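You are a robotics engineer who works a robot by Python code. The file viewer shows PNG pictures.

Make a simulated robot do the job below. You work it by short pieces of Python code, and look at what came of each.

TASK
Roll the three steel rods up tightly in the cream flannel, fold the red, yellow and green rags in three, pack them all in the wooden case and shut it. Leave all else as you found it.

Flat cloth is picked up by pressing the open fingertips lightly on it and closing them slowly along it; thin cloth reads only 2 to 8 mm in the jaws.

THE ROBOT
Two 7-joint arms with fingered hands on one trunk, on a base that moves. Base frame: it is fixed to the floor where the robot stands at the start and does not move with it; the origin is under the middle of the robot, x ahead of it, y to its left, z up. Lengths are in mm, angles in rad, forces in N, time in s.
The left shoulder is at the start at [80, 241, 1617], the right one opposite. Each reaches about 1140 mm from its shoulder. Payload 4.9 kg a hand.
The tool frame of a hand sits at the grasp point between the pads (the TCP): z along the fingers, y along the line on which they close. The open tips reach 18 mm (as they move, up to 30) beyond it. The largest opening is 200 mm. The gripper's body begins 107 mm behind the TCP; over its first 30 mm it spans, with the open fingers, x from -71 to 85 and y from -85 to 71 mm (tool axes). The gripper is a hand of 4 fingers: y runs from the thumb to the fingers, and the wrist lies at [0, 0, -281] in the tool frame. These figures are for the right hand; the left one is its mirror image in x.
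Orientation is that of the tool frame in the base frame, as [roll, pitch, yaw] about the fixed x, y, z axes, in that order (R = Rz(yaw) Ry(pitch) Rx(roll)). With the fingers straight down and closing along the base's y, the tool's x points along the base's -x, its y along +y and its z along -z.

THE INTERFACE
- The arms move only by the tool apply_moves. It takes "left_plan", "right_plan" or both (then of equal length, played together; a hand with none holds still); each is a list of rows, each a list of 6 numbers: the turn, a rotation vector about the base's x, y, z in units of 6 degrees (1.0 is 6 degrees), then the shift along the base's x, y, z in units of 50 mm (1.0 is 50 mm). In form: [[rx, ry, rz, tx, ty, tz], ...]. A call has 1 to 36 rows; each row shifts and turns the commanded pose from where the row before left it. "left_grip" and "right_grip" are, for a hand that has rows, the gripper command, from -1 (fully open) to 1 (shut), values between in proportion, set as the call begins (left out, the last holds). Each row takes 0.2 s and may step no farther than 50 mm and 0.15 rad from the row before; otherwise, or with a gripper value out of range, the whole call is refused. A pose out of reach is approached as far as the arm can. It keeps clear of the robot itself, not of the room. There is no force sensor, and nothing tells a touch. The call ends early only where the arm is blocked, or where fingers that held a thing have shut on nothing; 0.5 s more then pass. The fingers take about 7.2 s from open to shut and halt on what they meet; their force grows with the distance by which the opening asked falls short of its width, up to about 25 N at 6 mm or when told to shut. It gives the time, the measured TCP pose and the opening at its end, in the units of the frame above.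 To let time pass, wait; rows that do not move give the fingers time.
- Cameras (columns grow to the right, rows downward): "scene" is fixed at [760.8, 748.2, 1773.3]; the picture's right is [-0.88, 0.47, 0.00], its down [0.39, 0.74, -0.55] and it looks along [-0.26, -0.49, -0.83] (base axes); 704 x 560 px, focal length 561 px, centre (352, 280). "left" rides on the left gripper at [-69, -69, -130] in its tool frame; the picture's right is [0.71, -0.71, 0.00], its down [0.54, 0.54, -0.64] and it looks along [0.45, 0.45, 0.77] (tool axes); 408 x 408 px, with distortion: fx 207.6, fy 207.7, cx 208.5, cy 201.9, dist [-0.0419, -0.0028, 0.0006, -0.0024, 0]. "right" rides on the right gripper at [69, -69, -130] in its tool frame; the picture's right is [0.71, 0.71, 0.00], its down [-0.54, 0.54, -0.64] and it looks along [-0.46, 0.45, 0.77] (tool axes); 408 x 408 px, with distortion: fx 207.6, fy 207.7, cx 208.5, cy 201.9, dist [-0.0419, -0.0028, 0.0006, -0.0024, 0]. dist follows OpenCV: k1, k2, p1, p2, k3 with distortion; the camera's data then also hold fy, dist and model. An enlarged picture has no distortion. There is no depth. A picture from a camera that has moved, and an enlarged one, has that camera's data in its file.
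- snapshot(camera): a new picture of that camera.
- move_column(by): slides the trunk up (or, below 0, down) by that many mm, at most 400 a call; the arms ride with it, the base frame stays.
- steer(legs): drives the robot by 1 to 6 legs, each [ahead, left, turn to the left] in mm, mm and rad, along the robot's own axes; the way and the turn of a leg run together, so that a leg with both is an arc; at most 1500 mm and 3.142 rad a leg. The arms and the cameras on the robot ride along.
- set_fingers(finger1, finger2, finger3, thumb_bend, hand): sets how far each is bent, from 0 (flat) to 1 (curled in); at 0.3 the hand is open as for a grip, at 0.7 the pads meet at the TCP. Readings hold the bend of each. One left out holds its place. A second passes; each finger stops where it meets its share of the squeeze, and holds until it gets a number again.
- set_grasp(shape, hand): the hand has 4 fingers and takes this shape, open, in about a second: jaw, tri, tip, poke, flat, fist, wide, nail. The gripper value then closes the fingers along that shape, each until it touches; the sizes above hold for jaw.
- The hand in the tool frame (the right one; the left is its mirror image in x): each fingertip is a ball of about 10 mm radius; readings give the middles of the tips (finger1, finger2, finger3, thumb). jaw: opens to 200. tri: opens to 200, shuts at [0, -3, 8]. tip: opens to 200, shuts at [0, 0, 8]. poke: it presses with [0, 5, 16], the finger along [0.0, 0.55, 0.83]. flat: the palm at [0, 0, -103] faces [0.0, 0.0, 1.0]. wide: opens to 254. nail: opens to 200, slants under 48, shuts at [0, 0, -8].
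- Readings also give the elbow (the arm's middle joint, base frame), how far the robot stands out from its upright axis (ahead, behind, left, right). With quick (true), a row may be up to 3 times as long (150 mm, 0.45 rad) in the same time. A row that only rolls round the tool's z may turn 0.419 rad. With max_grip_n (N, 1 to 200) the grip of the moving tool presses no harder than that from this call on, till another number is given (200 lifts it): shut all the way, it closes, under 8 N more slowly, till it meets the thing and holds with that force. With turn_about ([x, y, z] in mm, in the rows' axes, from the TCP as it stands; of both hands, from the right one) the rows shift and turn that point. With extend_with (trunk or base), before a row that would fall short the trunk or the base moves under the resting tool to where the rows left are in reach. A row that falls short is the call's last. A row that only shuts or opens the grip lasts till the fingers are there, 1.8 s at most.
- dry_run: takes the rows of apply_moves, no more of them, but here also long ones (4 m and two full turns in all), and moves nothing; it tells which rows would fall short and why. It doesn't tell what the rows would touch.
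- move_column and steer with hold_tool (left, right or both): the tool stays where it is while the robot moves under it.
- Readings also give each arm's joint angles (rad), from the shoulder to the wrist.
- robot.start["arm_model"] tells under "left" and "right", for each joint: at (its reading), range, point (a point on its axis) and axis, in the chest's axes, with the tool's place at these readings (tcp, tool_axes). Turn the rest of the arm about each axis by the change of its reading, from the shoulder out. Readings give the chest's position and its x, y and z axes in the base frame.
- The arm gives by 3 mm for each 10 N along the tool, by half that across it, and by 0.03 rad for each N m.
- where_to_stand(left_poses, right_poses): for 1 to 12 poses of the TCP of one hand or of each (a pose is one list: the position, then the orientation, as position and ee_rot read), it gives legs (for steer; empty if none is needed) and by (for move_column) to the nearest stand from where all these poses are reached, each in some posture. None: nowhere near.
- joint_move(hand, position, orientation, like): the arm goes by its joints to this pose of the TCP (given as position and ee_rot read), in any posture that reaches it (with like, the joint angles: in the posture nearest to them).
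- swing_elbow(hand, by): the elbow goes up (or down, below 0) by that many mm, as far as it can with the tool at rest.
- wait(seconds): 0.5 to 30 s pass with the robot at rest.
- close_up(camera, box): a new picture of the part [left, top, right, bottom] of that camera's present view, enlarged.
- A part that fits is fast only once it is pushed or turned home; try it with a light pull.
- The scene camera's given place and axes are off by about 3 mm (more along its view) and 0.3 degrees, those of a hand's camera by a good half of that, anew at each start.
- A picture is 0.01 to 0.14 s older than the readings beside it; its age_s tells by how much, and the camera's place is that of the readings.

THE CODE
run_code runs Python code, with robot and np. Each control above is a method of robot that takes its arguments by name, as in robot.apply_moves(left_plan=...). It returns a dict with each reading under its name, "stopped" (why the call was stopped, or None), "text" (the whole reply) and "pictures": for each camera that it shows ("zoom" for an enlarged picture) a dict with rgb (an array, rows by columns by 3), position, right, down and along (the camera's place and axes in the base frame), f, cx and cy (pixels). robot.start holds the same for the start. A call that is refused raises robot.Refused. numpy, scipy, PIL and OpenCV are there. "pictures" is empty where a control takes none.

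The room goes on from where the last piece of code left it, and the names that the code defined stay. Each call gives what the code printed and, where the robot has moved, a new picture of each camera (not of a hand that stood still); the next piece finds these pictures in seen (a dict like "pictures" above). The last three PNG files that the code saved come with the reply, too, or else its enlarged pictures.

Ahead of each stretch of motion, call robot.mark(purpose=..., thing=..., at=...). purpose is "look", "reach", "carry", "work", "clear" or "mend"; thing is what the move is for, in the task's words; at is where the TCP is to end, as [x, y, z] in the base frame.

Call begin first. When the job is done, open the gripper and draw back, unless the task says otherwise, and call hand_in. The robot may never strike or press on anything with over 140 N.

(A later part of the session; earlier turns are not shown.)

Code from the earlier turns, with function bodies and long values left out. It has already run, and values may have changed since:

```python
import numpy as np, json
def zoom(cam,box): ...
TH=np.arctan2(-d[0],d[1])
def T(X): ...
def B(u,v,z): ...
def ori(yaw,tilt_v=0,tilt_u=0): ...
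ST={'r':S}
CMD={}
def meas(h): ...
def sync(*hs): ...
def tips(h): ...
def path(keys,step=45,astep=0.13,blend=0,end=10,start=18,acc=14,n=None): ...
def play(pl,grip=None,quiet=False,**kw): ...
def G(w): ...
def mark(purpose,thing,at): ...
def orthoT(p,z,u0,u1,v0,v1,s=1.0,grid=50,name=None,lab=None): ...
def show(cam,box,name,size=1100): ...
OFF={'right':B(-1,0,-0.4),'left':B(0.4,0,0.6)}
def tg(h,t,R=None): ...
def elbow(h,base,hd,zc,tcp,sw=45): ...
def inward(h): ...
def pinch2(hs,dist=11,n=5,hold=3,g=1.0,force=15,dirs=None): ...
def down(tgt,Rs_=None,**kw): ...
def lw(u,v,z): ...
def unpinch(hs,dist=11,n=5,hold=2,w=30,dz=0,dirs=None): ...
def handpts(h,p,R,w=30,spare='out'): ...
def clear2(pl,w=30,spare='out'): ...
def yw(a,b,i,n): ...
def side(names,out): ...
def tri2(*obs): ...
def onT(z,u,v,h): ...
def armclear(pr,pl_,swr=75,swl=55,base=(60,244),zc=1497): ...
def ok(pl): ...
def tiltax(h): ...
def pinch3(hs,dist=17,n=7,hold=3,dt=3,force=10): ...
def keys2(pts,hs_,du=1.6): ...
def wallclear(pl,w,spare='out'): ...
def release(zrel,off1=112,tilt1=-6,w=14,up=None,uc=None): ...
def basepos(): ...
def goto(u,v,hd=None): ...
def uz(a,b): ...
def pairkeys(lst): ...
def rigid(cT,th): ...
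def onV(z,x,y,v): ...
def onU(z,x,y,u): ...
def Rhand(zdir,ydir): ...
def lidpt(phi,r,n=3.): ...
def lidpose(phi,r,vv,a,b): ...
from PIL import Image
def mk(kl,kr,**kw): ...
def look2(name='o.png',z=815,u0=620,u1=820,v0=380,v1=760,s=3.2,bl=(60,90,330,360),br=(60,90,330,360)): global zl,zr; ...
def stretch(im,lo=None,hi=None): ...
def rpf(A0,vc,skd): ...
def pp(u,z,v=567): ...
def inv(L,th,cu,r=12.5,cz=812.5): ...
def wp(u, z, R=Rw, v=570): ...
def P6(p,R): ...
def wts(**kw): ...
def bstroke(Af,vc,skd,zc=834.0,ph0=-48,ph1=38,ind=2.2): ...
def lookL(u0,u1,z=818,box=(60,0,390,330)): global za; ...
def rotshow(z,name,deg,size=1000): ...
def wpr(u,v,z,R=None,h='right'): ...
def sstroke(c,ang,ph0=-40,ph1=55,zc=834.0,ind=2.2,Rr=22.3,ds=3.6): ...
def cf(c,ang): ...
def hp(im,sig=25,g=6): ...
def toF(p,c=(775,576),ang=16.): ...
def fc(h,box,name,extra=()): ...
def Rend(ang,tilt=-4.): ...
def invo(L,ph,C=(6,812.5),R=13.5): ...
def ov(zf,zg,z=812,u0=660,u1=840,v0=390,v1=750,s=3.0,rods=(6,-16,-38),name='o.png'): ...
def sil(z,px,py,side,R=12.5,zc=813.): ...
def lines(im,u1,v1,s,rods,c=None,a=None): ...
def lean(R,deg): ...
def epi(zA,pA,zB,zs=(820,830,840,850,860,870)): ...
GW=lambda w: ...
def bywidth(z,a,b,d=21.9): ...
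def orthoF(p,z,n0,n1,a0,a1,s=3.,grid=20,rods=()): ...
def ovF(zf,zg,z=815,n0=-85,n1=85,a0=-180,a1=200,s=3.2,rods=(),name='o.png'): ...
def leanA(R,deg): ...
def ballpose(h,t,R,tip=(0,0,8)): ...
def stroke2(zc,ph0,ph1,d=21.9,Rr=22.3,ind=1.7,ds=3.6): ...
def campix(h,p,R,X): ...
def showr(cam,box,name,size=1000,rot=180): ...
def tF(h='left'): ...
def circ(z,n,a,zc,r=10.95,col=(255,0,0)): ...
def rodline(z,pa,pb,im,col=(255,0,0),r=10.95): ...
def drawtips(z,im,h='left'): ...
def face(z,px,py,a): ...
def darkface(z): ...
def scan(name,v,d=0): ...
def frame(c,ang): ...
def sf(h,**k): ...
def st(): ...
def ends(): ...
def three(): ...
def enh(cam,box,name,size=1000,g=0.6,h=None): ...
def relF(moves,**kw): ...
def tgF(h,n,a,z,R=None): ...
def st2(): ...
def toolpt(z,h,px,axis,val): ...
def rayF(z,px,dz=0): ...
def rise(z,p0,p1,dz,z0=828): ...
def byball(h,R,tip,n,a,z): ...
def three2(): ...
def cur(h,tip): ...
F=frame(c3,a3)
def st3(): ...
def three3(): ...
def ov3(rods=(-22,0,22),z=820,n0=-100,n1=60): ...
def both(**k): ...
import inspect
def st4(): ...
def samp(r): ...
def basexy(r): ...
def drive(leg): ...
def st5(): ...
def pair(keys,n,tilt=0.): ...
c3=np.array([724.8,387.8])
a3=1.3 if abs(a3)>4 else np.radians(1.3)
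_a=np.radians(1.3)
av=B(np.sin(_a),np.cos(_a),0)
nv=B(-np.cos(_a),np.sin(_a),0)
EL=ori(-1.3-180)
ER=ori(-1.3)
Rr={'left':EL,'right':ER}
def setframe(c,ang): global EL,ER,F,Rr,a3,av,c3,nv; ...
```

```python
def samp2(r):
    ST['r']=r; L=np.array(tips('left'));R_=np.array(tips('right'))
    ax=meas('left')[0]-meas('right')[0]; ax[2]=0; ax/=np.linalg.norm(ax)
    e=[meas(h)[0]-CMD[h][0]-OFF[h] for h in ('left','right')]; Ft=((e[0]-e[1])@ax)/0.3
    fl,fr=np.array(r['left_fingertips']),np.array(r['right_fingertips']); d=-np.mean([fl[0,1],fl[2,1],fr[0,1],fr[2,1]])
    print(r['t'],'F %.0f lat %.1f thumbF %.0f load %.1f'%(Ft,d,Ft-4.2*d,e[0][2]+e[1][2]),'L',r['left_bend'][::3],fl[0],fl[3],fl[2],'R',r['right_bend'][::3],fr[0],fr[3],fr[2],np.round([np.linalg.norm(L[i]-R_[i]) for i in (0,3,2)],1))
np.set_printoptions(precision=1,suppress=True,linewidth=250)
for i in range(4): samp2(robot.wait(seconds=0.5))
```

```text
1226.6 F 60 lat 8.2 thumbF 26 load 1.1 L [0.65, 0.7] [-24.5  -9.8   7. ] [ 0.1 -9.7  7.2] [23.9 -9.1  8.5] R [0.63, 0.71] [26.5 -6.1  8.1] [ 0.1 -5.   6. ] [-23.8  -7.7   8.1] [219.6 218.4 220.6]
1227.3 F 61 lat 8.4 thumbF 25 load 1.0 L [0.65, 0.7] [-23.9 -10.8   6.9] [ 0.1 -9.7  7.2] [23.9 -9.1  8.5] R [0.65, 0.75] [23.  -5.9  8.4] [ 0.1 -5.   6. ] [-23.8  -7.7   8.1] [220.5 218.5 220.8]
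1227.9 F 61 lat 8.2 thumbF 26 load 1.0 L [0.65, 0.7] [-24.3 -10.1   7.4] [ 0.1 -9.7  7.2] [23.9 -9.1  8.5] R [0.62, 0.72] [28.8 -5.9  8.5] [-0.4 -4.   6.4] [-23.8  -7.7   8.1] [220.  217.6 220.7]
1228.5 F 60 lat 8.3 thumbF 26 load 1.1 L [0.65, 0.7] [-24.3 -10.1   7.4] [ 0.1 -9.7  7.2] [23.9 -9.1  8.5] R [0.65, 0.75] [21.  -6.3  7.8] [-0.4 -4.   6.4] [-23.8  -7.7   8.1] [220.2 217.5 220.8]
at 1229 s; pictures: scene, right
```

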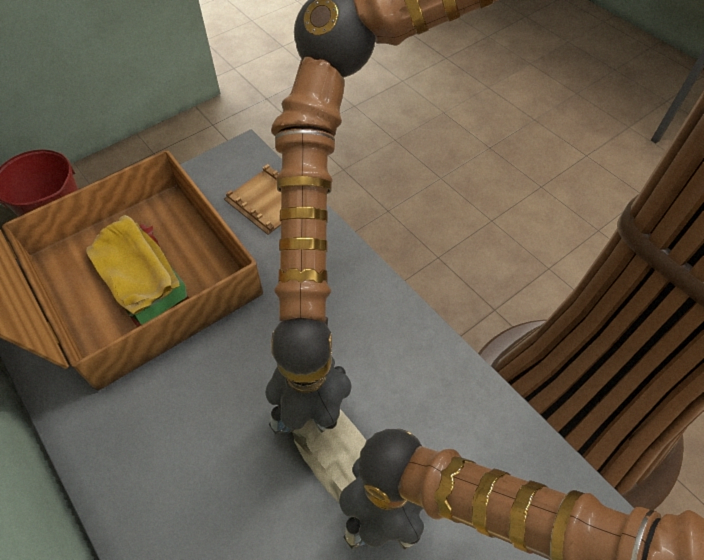

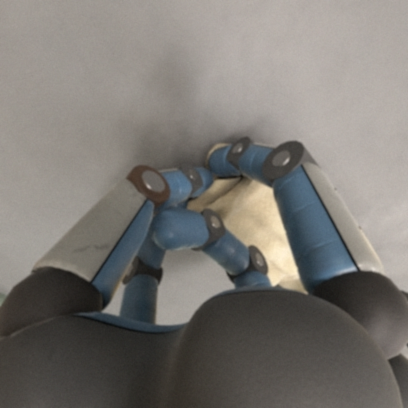

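```python
samp2(robot.set_fingers(hand='right',finger1=0.666))
mark('carry','flannel roll with the three steel rods',B(742,-183,828))
play(pair([(0,0,20,0)],4),quiet=True); samp2(ST['r'])
for i in range(3): samp2(robot.wait(seconds=0.6))
enh('right',[130,100,300,270],'r.png',size=850,g=0.95)
enh('left',[120,110,280,270],'l.png',size=850,g=0.8)
```

```text
1233.2 F 61 lat 8.3 thumbF 26 load 0.9 L [0.65, 0.7] [-24.4 -10.6   7.1] [ 0.1 -9.7  7.2] [23.9 -9.1  8.5] R [0.65, 0.76] [22.7 -5.7  8.1] [ 0.1 -4.4  5.5] [-23.8  -7.7   8.1] [220.2 218.  220.8]
1234.6 F 60 lat 8.4 thumbF 25 load -2.5 L [0.64, 0.7] [-24.4 -10.6   7.1] [ -0.4 -11.2   9.2] [23.9 -9.1  8.5] R [0.65, 0.76] [22.7 -5.7  8.1] [ 0.2 -3.4  5.3] [-25.   -8.3   8.5] [220.  218.4 221.2]
1235.3 F 59 lat 8.4 thumbF 24 load -2.5 L [0.64, 0.7] [-24.4 -10.6   7.1] [ -0.4 -11.2   9.2] [23.9 -9.1  8.5] R [0.66, 0.77] [18.7 -5.5  7.9] [ 0.5 -3.9  5.4] [-25.   -8.3   8.5] [219.6 218.7 221.1]
1236.0 F 60 lat 8.6 thumbF 24 load -2.7 L [0.64, 0.7] [-24.4 -10.6   7.1] [ -0.4 -11.2   9.2] [23.9 -9.1  8.5] R [0.66, 0.76] [20.3 -6.2  8.7] [-0.8 -2.8  4.9] [-25.   -8.3   8.5] [220.5 217.8 221.2]
1236.7 F 59 lat 8.5 thumbF 24 load -2.7 L [0.64, 0.7] [-24.4 -10.6   7.1] [ -0.4 -11.2   9.2] [23.9 -9.1  8.5] R [0.65, 0.77] [22.3 -6.   9.3] [-0.3 -4.2  4.8] [-25.   -8.3   8.5] [220.1 219.  221.1]
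at 1237 s; pictures: scene, right, left, r.png, l.png
```

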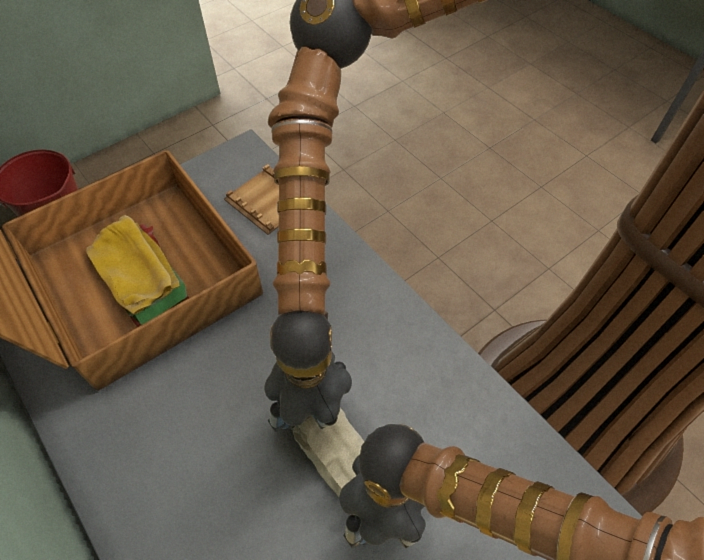

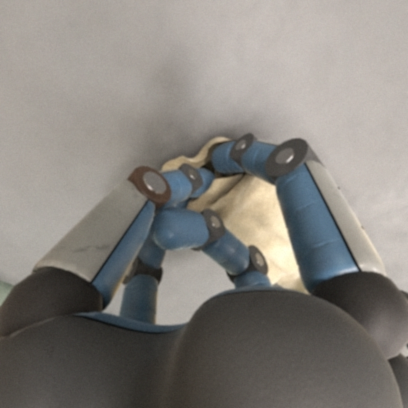

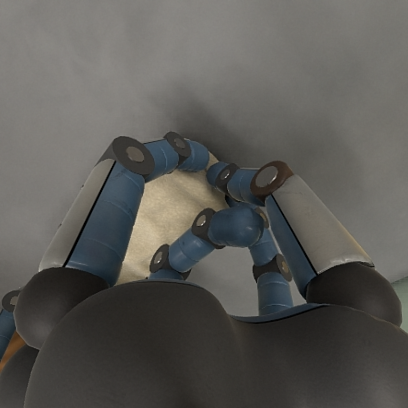

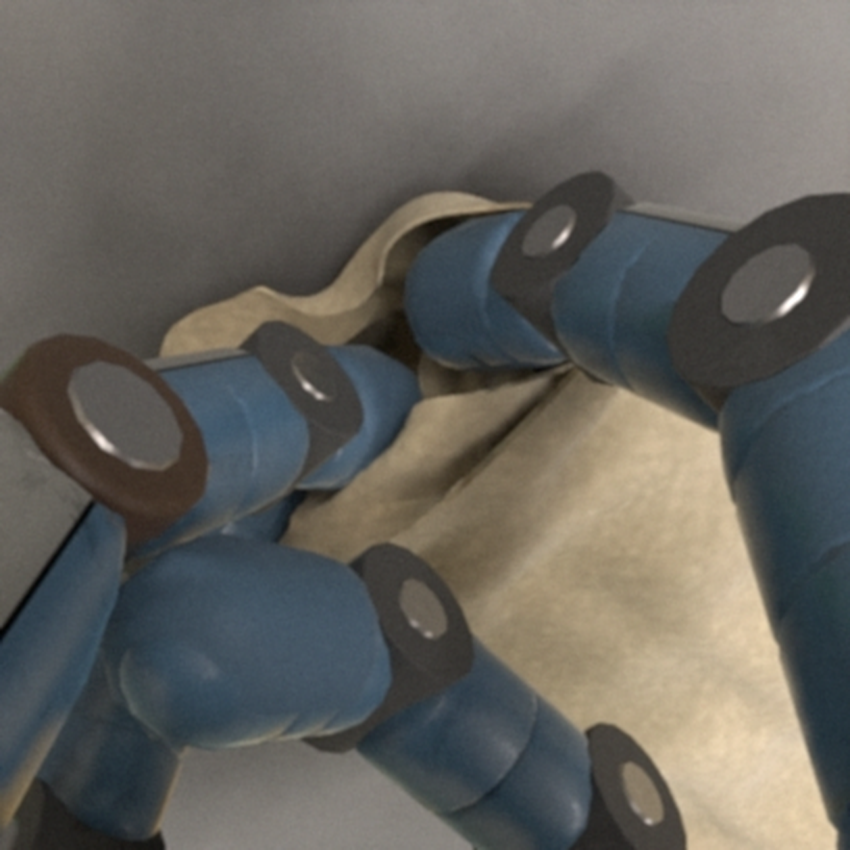

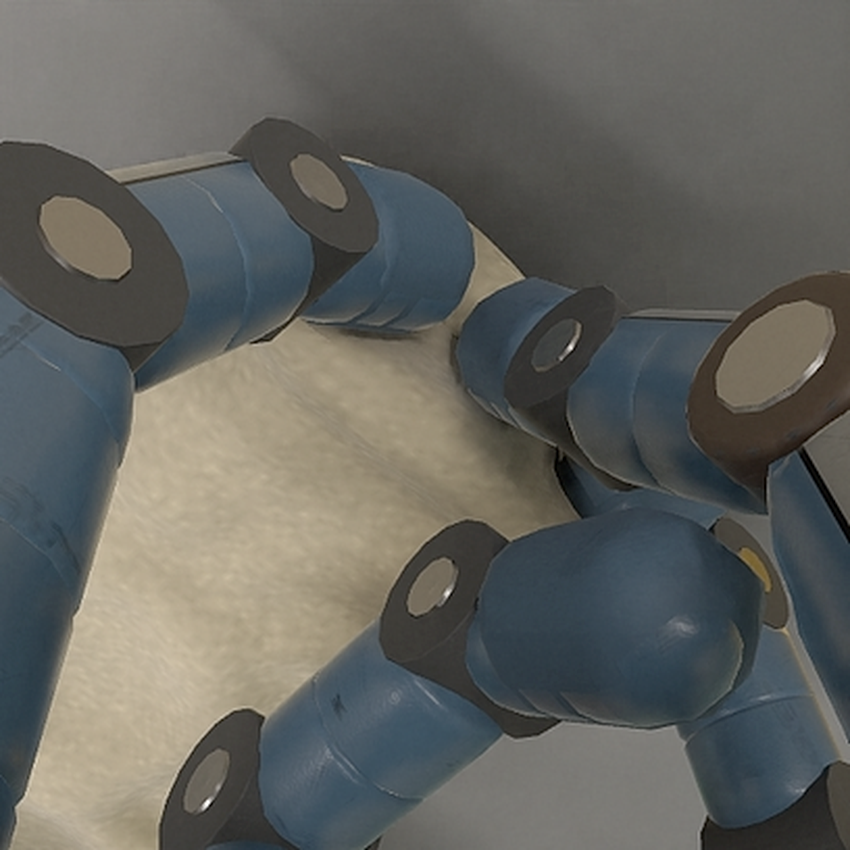

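```python
def gripok():
    r=ST['r']; L=np.array(tips('left'));R_=np.array(tips('right')); e=[np.linalg.norm(L[i]-R_[i]) for i in (0,3,2)]
    return min(e)>216.3 and max(e)<224
Cm=T((meas('left')[0]+meas('right')[0])/2)
pl=pair([(0,0,975-Cm[2],0)],8,tilt=4)
if ok(pl):
    play(pl,quiet=True); samp2(ST['r'])
    if gripok():
        Cm=T((meas('left')[0]+meas('right')[0])/2); (bu,bv),h0=basepos(); dh=TH-h0
        rel_=Cm[:2]-np.array([bu,bv]); rel2=np.array([[np.cos(dh),-np.sin(dh)],[np.sin(dh),np.cos(dh)]])@rel_
        tb=np.array([737,-183.7])-rel2; d=B(tb[0]-bu,tb[1]-bv,0); a=(h0+TH)/2
        leg=[d[0]*np.cos(a)+d[1]*np.sin(a),-d[0]*np.sin(a)+d[1]*np.cos(a),dh]; print(tb,leg)
        drive(leg); samp2(ST['r']); st5()
        zl=zoom('left',[0,0,408,408]); zr=zoom('right',[0,0,408,408]); zs=zoom('scene',[0,120,300,420])
        show('scene',[40,130,320,410],'s.png',950)
```

```text
1239.0 F 60 lat 8.9 thumbF 22 load -4.7 L [0.64, 0.7] [-24.4 -10.6   7.1] [ -0.4 -11.2   9.2] [23.9 -9.1  8.5] R [0.66, 0.77] [19.3 -6.6  8.8] [-0.3 -4.2  4.8] [-25.1  -9.2   7.7] [220.6 218.9 222. ]
[ 71.2 -41.7] [np.float64(13.368300960678383), np.float64(-575.908148858592), np.float64(0.0051721931999828)]
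steer None [ 67.8 -41.3] 0.169
1252.1 F -1 lat 0.5 thumbF -3 load -0.4 L [0.64, 0.71] [-24.9  -0.6   7.4] [ 0.1 -4.2  6.2] [25.6 -0.1  8.4] R [0.66, 0.8] [19.6 -1.3  7.9] [0.  2.  1.6] [-24.9   0.    7.7] [187.2 187.  185.4]
1252.1 l TCP [737.3 -94.1 975.1] err [-3.3 -0.1 -0.5] near [-24.9  -0.6   7.4] thumb [ 0.1 -4.2  6.2] far [25.6 -0.1  8.4]
1252.1 r TCP [ 733.6 -278.2  975.8] err [-3.5  0.1  0.1] near [19.6 -1.3  7.9] thumb [0.  2.  1.6] far [-24.9   0.    7.7]
   ends near 187.2 mid 187.0 far 185.4
at 1252 s; pictures: scene, right, left, s.png
```

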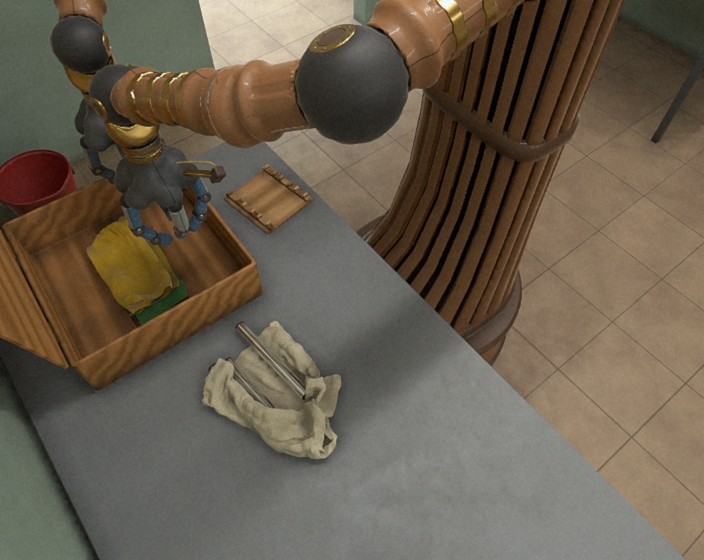

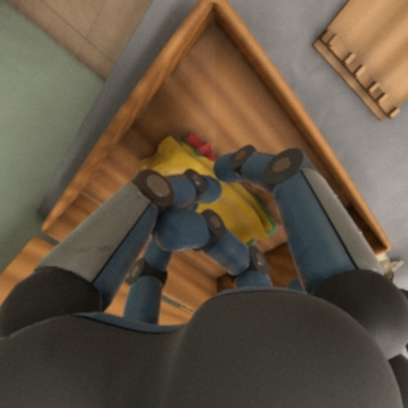

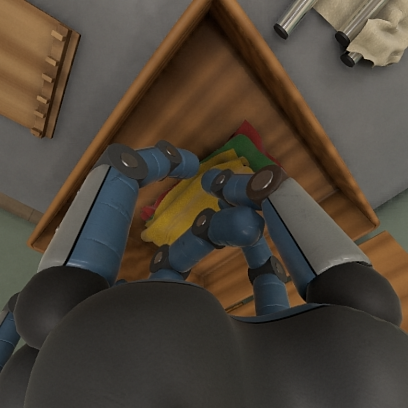

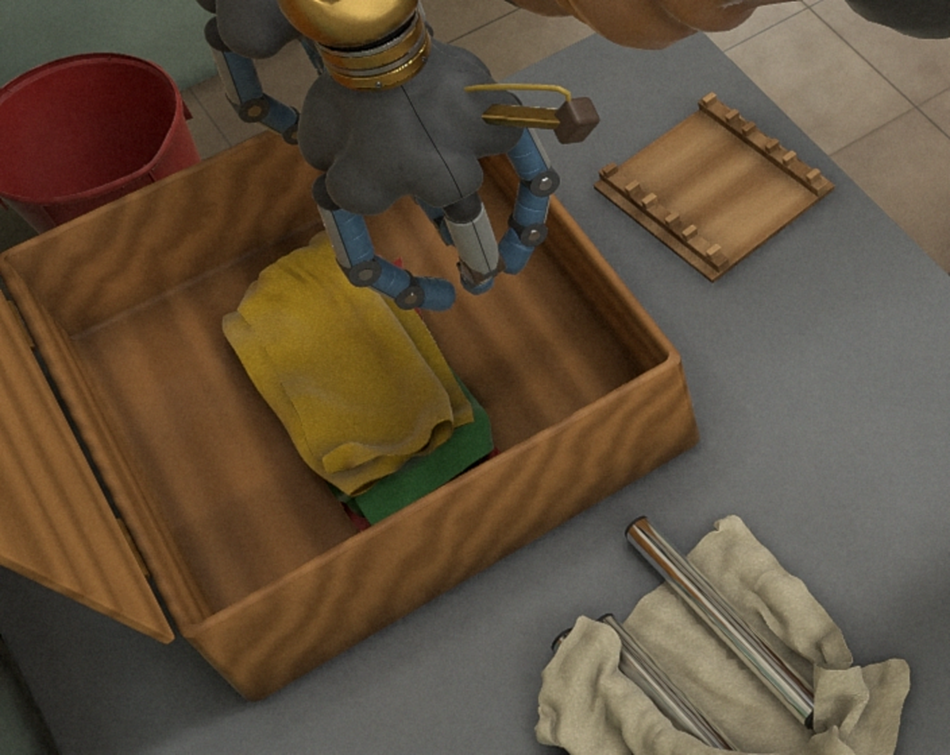

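```python
import time
sync('left','right'); OFF={'left':np.zeros(3),'right':np.zeros(3)}
show('scene',[180,300,360,480],'s.png',1000)
zs=zoom('scene',[160,280,380,500]); orthoT(zs,810,560,920,20,400,s=2.6,name='o.png')
enh('left',[260,0,408,110],'l.png',size=900,g=0.9)
```

```text
at 1252 s; pictures: s.png, o.png, l.png
```

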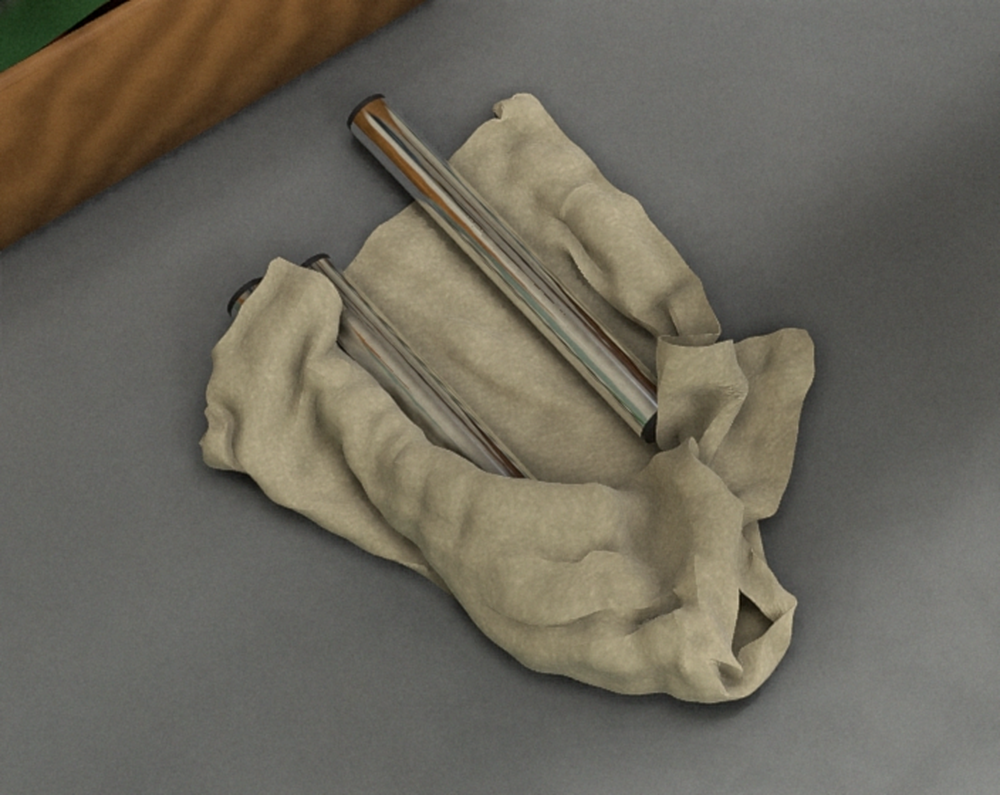

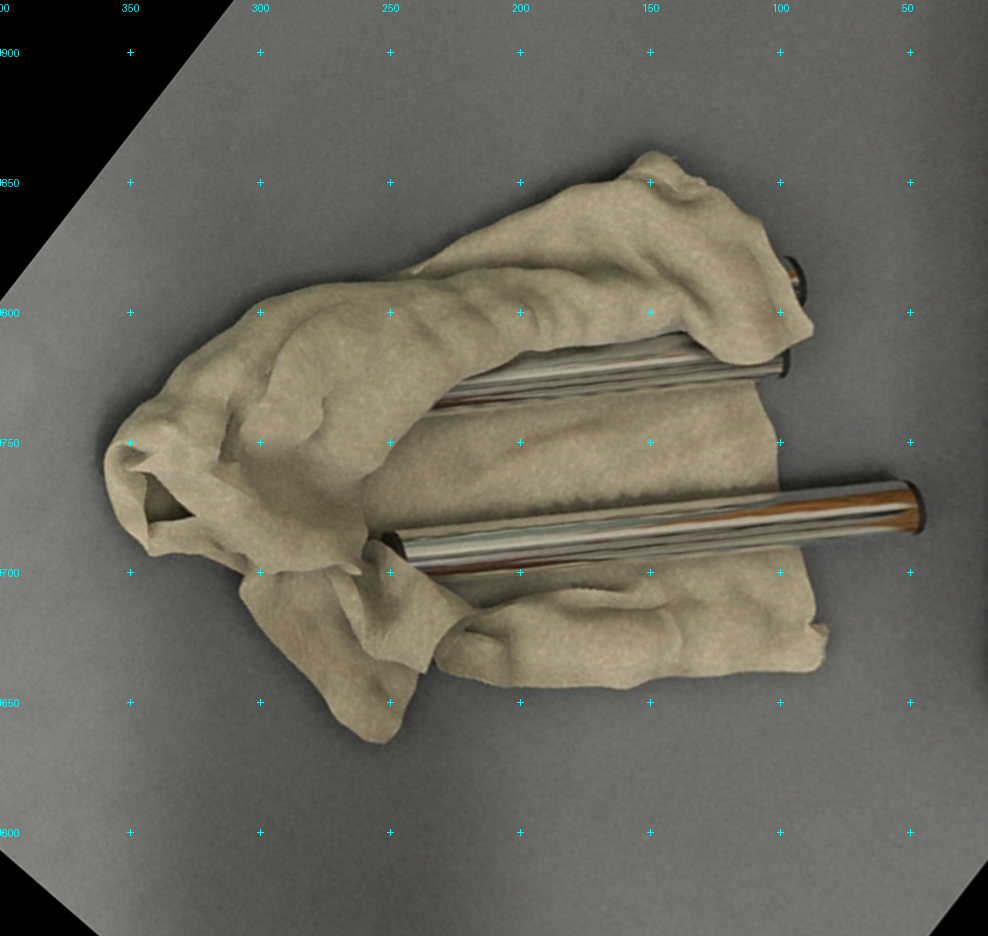

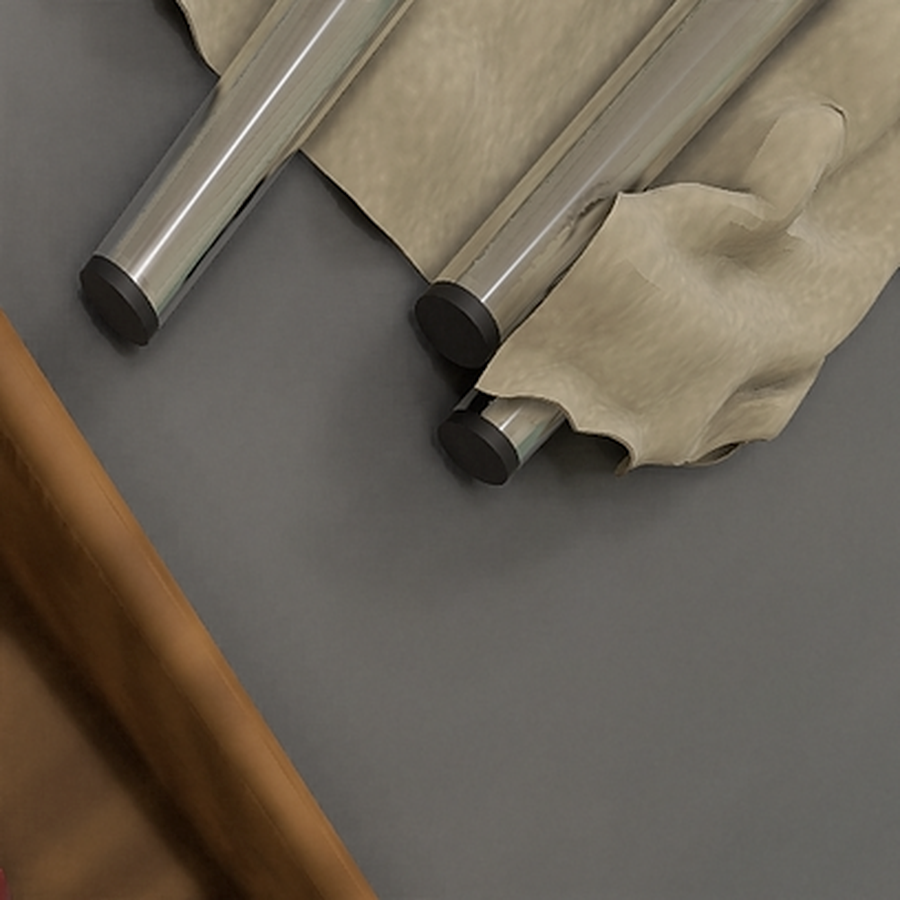

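```python
zl=zoom('left',[0,0,408,408]); zr=zoom('right',[0,0,408,408])
a=orthoT(zl,908,620,900,-120,40,s=3.5,grid=20); b=orthoT(zr,908,620,900,-400,-240,s=3.5,grid=20)
im=Image.new('RGB',(a.size[0]+b.size[0],a.size[1])); im.paste(a,(0,0)); im.paste(b,(a.size[0],0)); im.save('o.png')
```

```text
at 1252 s; pictures: o.png
```

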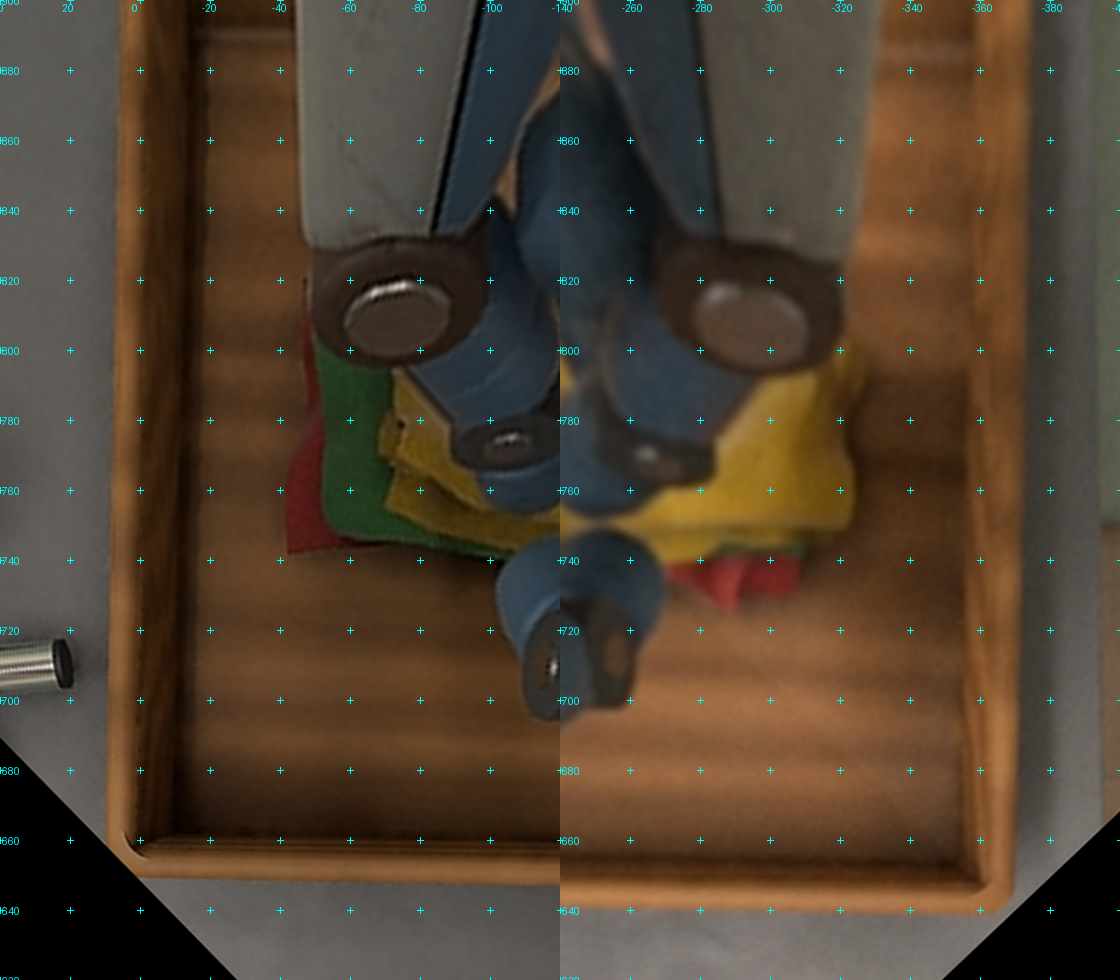

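```python
t0=time.time()
mark('mend','cream flannel',B(740,300,1010))
pl=path({'left':[tg('left',(745,55,1020),ori(-180))],'right':[tg('right',(745,-200,1040),ori(0))]}); ok(pl); play(pl,quiet=True)
robot.set_grasp(shape='tip',hand='left'); ST['r']=robot.set_grasp(shape='tip',hand='right')
goto(65,200)
zl=enh('left',[40,0,408,260],'l.png',size=1200,g=0.85); zr=enh('right',[140,60,408,330],'r.png',size=1000,g=0.95)
print(time.time()-t0)
```

```text
None [ 65.9 199.5] 0.177 [array([ 740.8,  302.2, 1019.8]), array([ 742. ,   46.6, 1040.5])]
8.708000659942627
at 1259 s; pictures: scene, right, left, l.png, r.png
```

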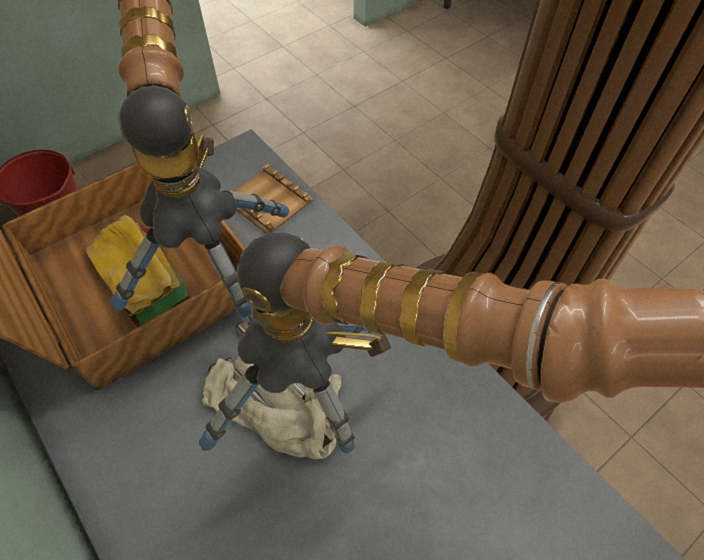

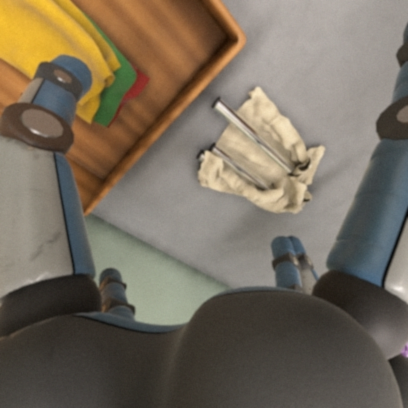

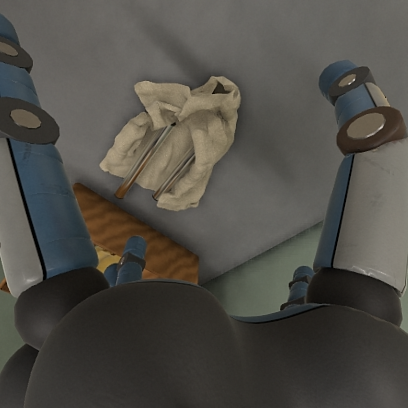

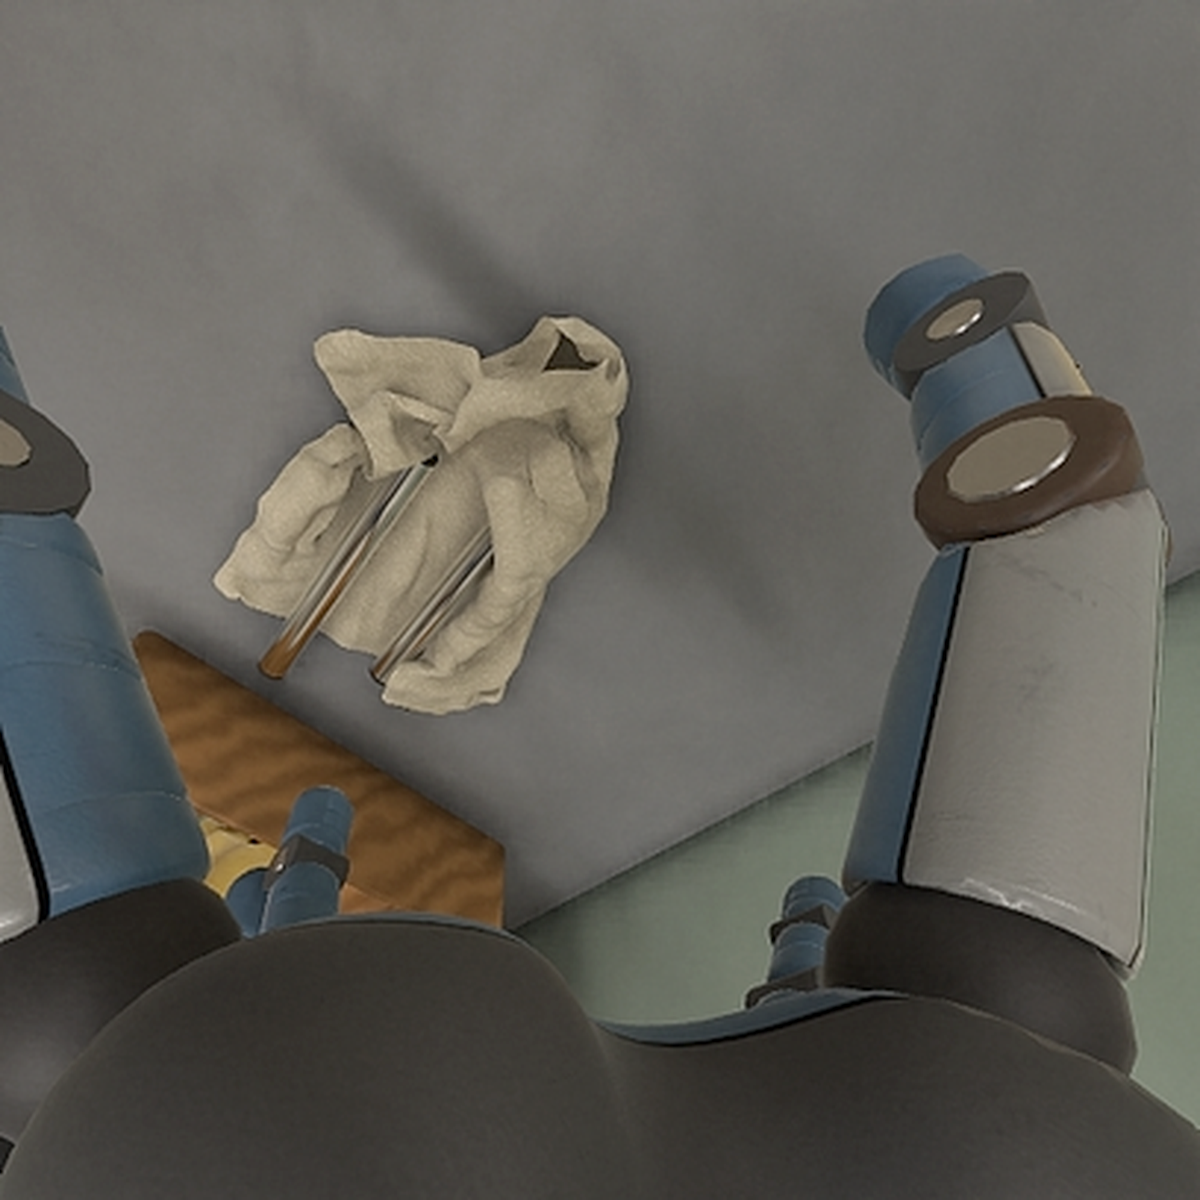

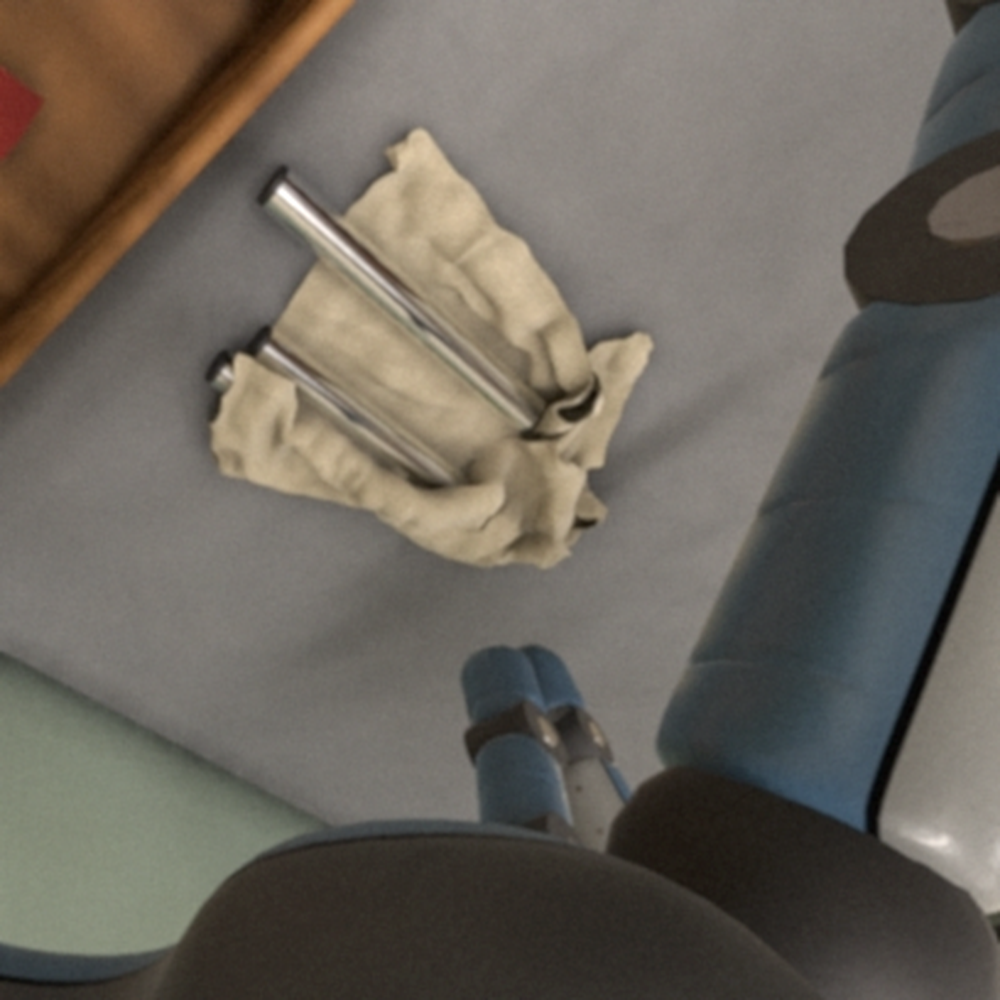

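```python
zl=enh('left',[120,65,250,160],'l.png',size=1200,g=0.9); zl2=enh('left',[90,110,220,220],'l2.png',size=1100,g=0.9); zr=enh('right',[185,80,335,225],'r.png',size=1100,g=1.1)
```

```text
at 1259 s; pictures: l.png, l2.png, r.png
```

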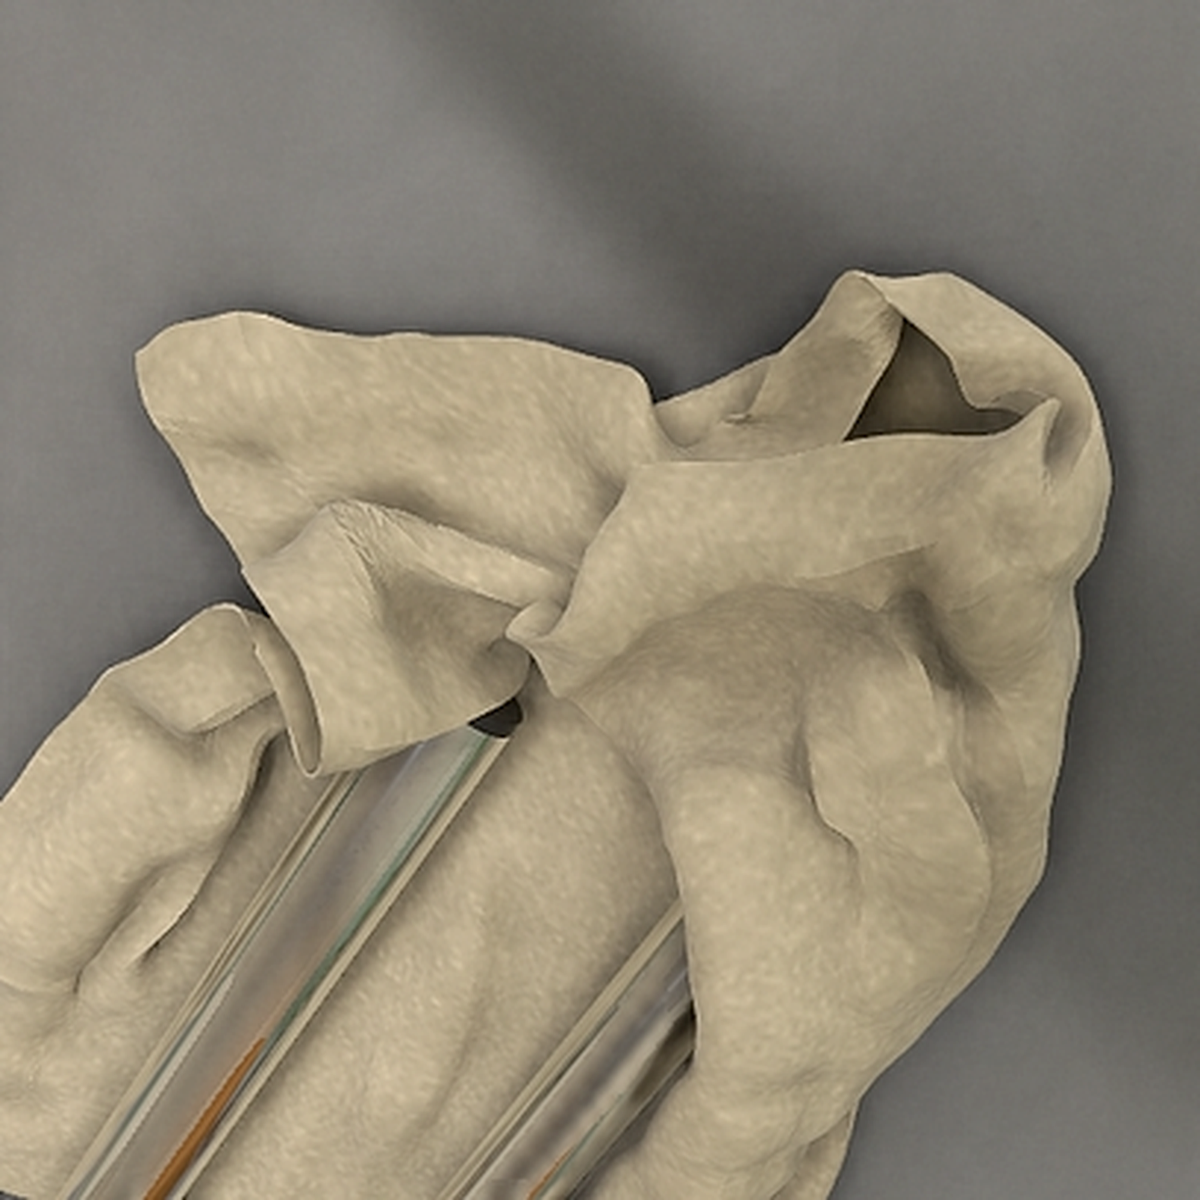

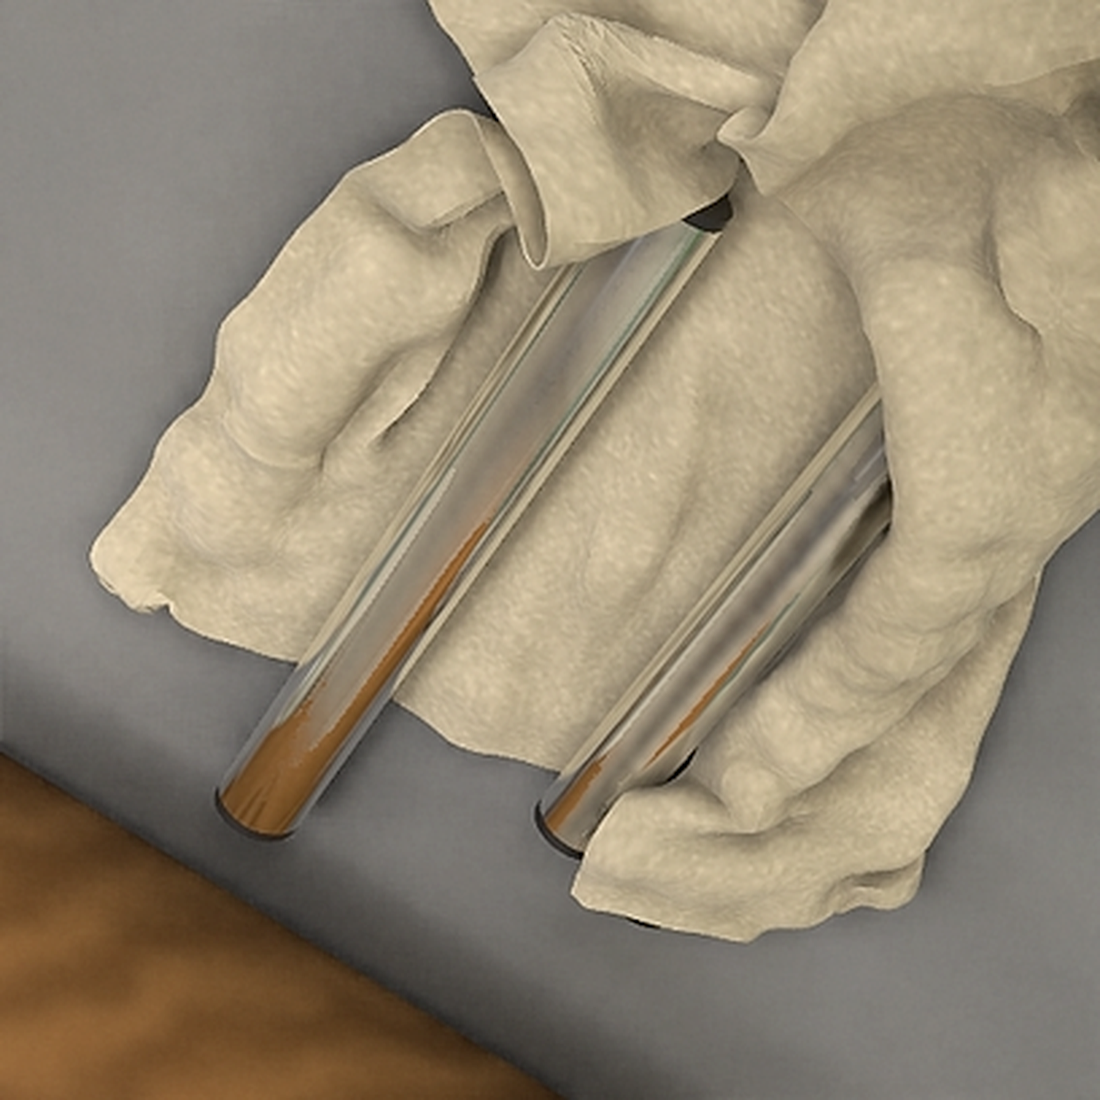

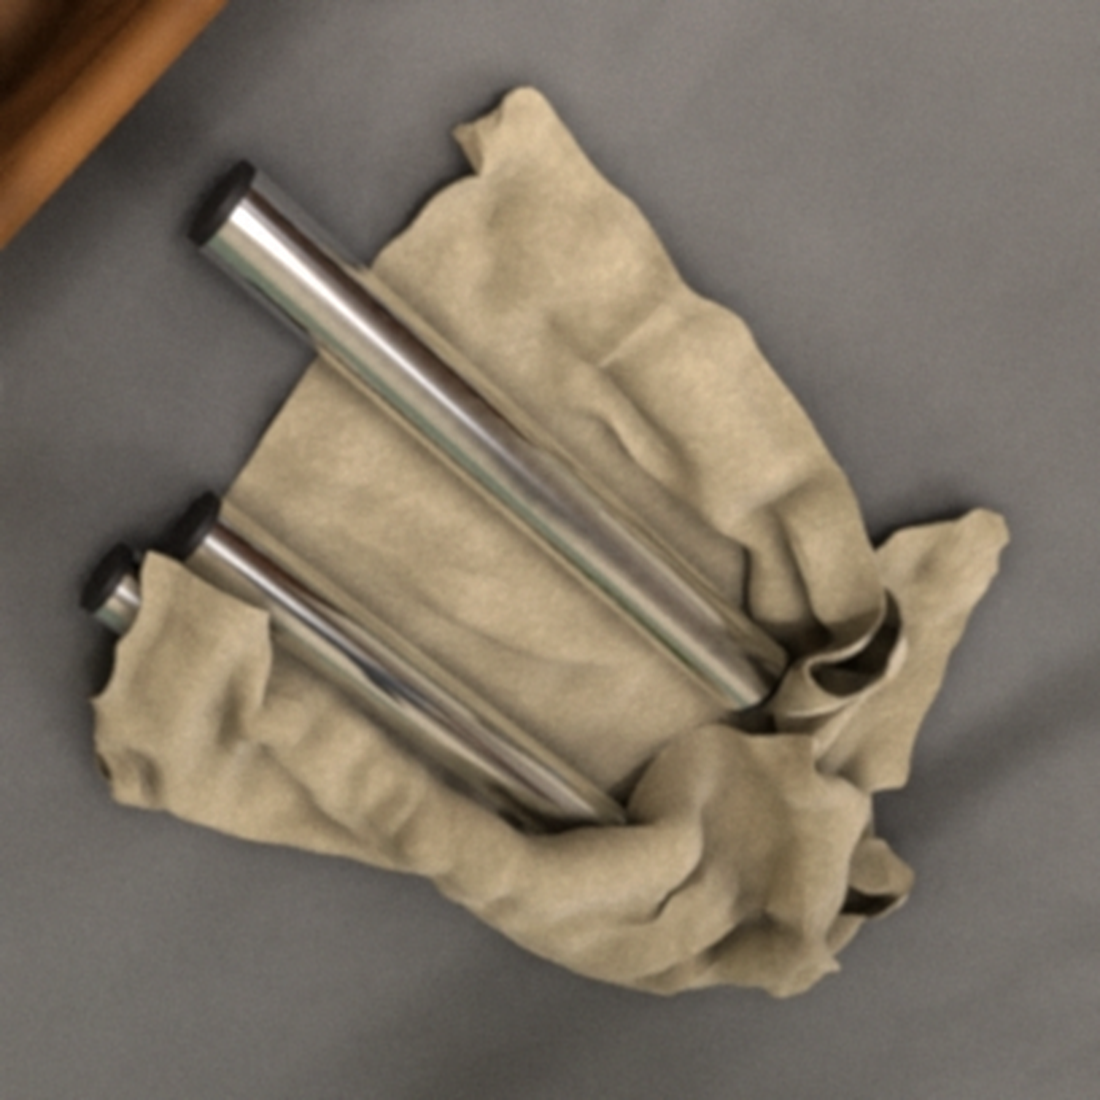

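```python
print(ST['r']['left_fingertips'],ST['r']['left_joint angles'],ST['r']['right_joint angles'])
zl=zoom('left',[85,60,255,225]); zr=zoom('right',[185,80,335,225])
def duo(zA,zB,z,u0,u1,v0,v1,s=2.6,name='o.png',grid=20):
    a=orthoT(zA,z,u0,u1,v0,v1,s=s,grid=grid); b=orthoT(zB,z,u0,u1,v0,v1,s=s,grid=grid)
    im=Image.new('RGB',(a.size[0],a.size[1]*2)); im.paste(a,(0,0)); im.paste(b,(0,a.size[1])); im.save(name)
duo(zl,zr,812,620,880,30,380,s=2.8,name='o.png')
duo(zl,zr,835,740,880,60,380,s=3.4,name='o2.png')
```

```text
[[-146.0, 0.2, -13.0], [-0.1, 110.1, 8.2], [146.2, -0.3, -13.2], [-0.4, -110.8, 7.9]] [0.538, 1.52, -1.958, 1.684, 1.466, -1.19, -0.391] [0.672, 1.491, -1.885, 1.737, 1.428, -1.279, -0.469]
at 1259 s; pictures: o.png, o2.png
```

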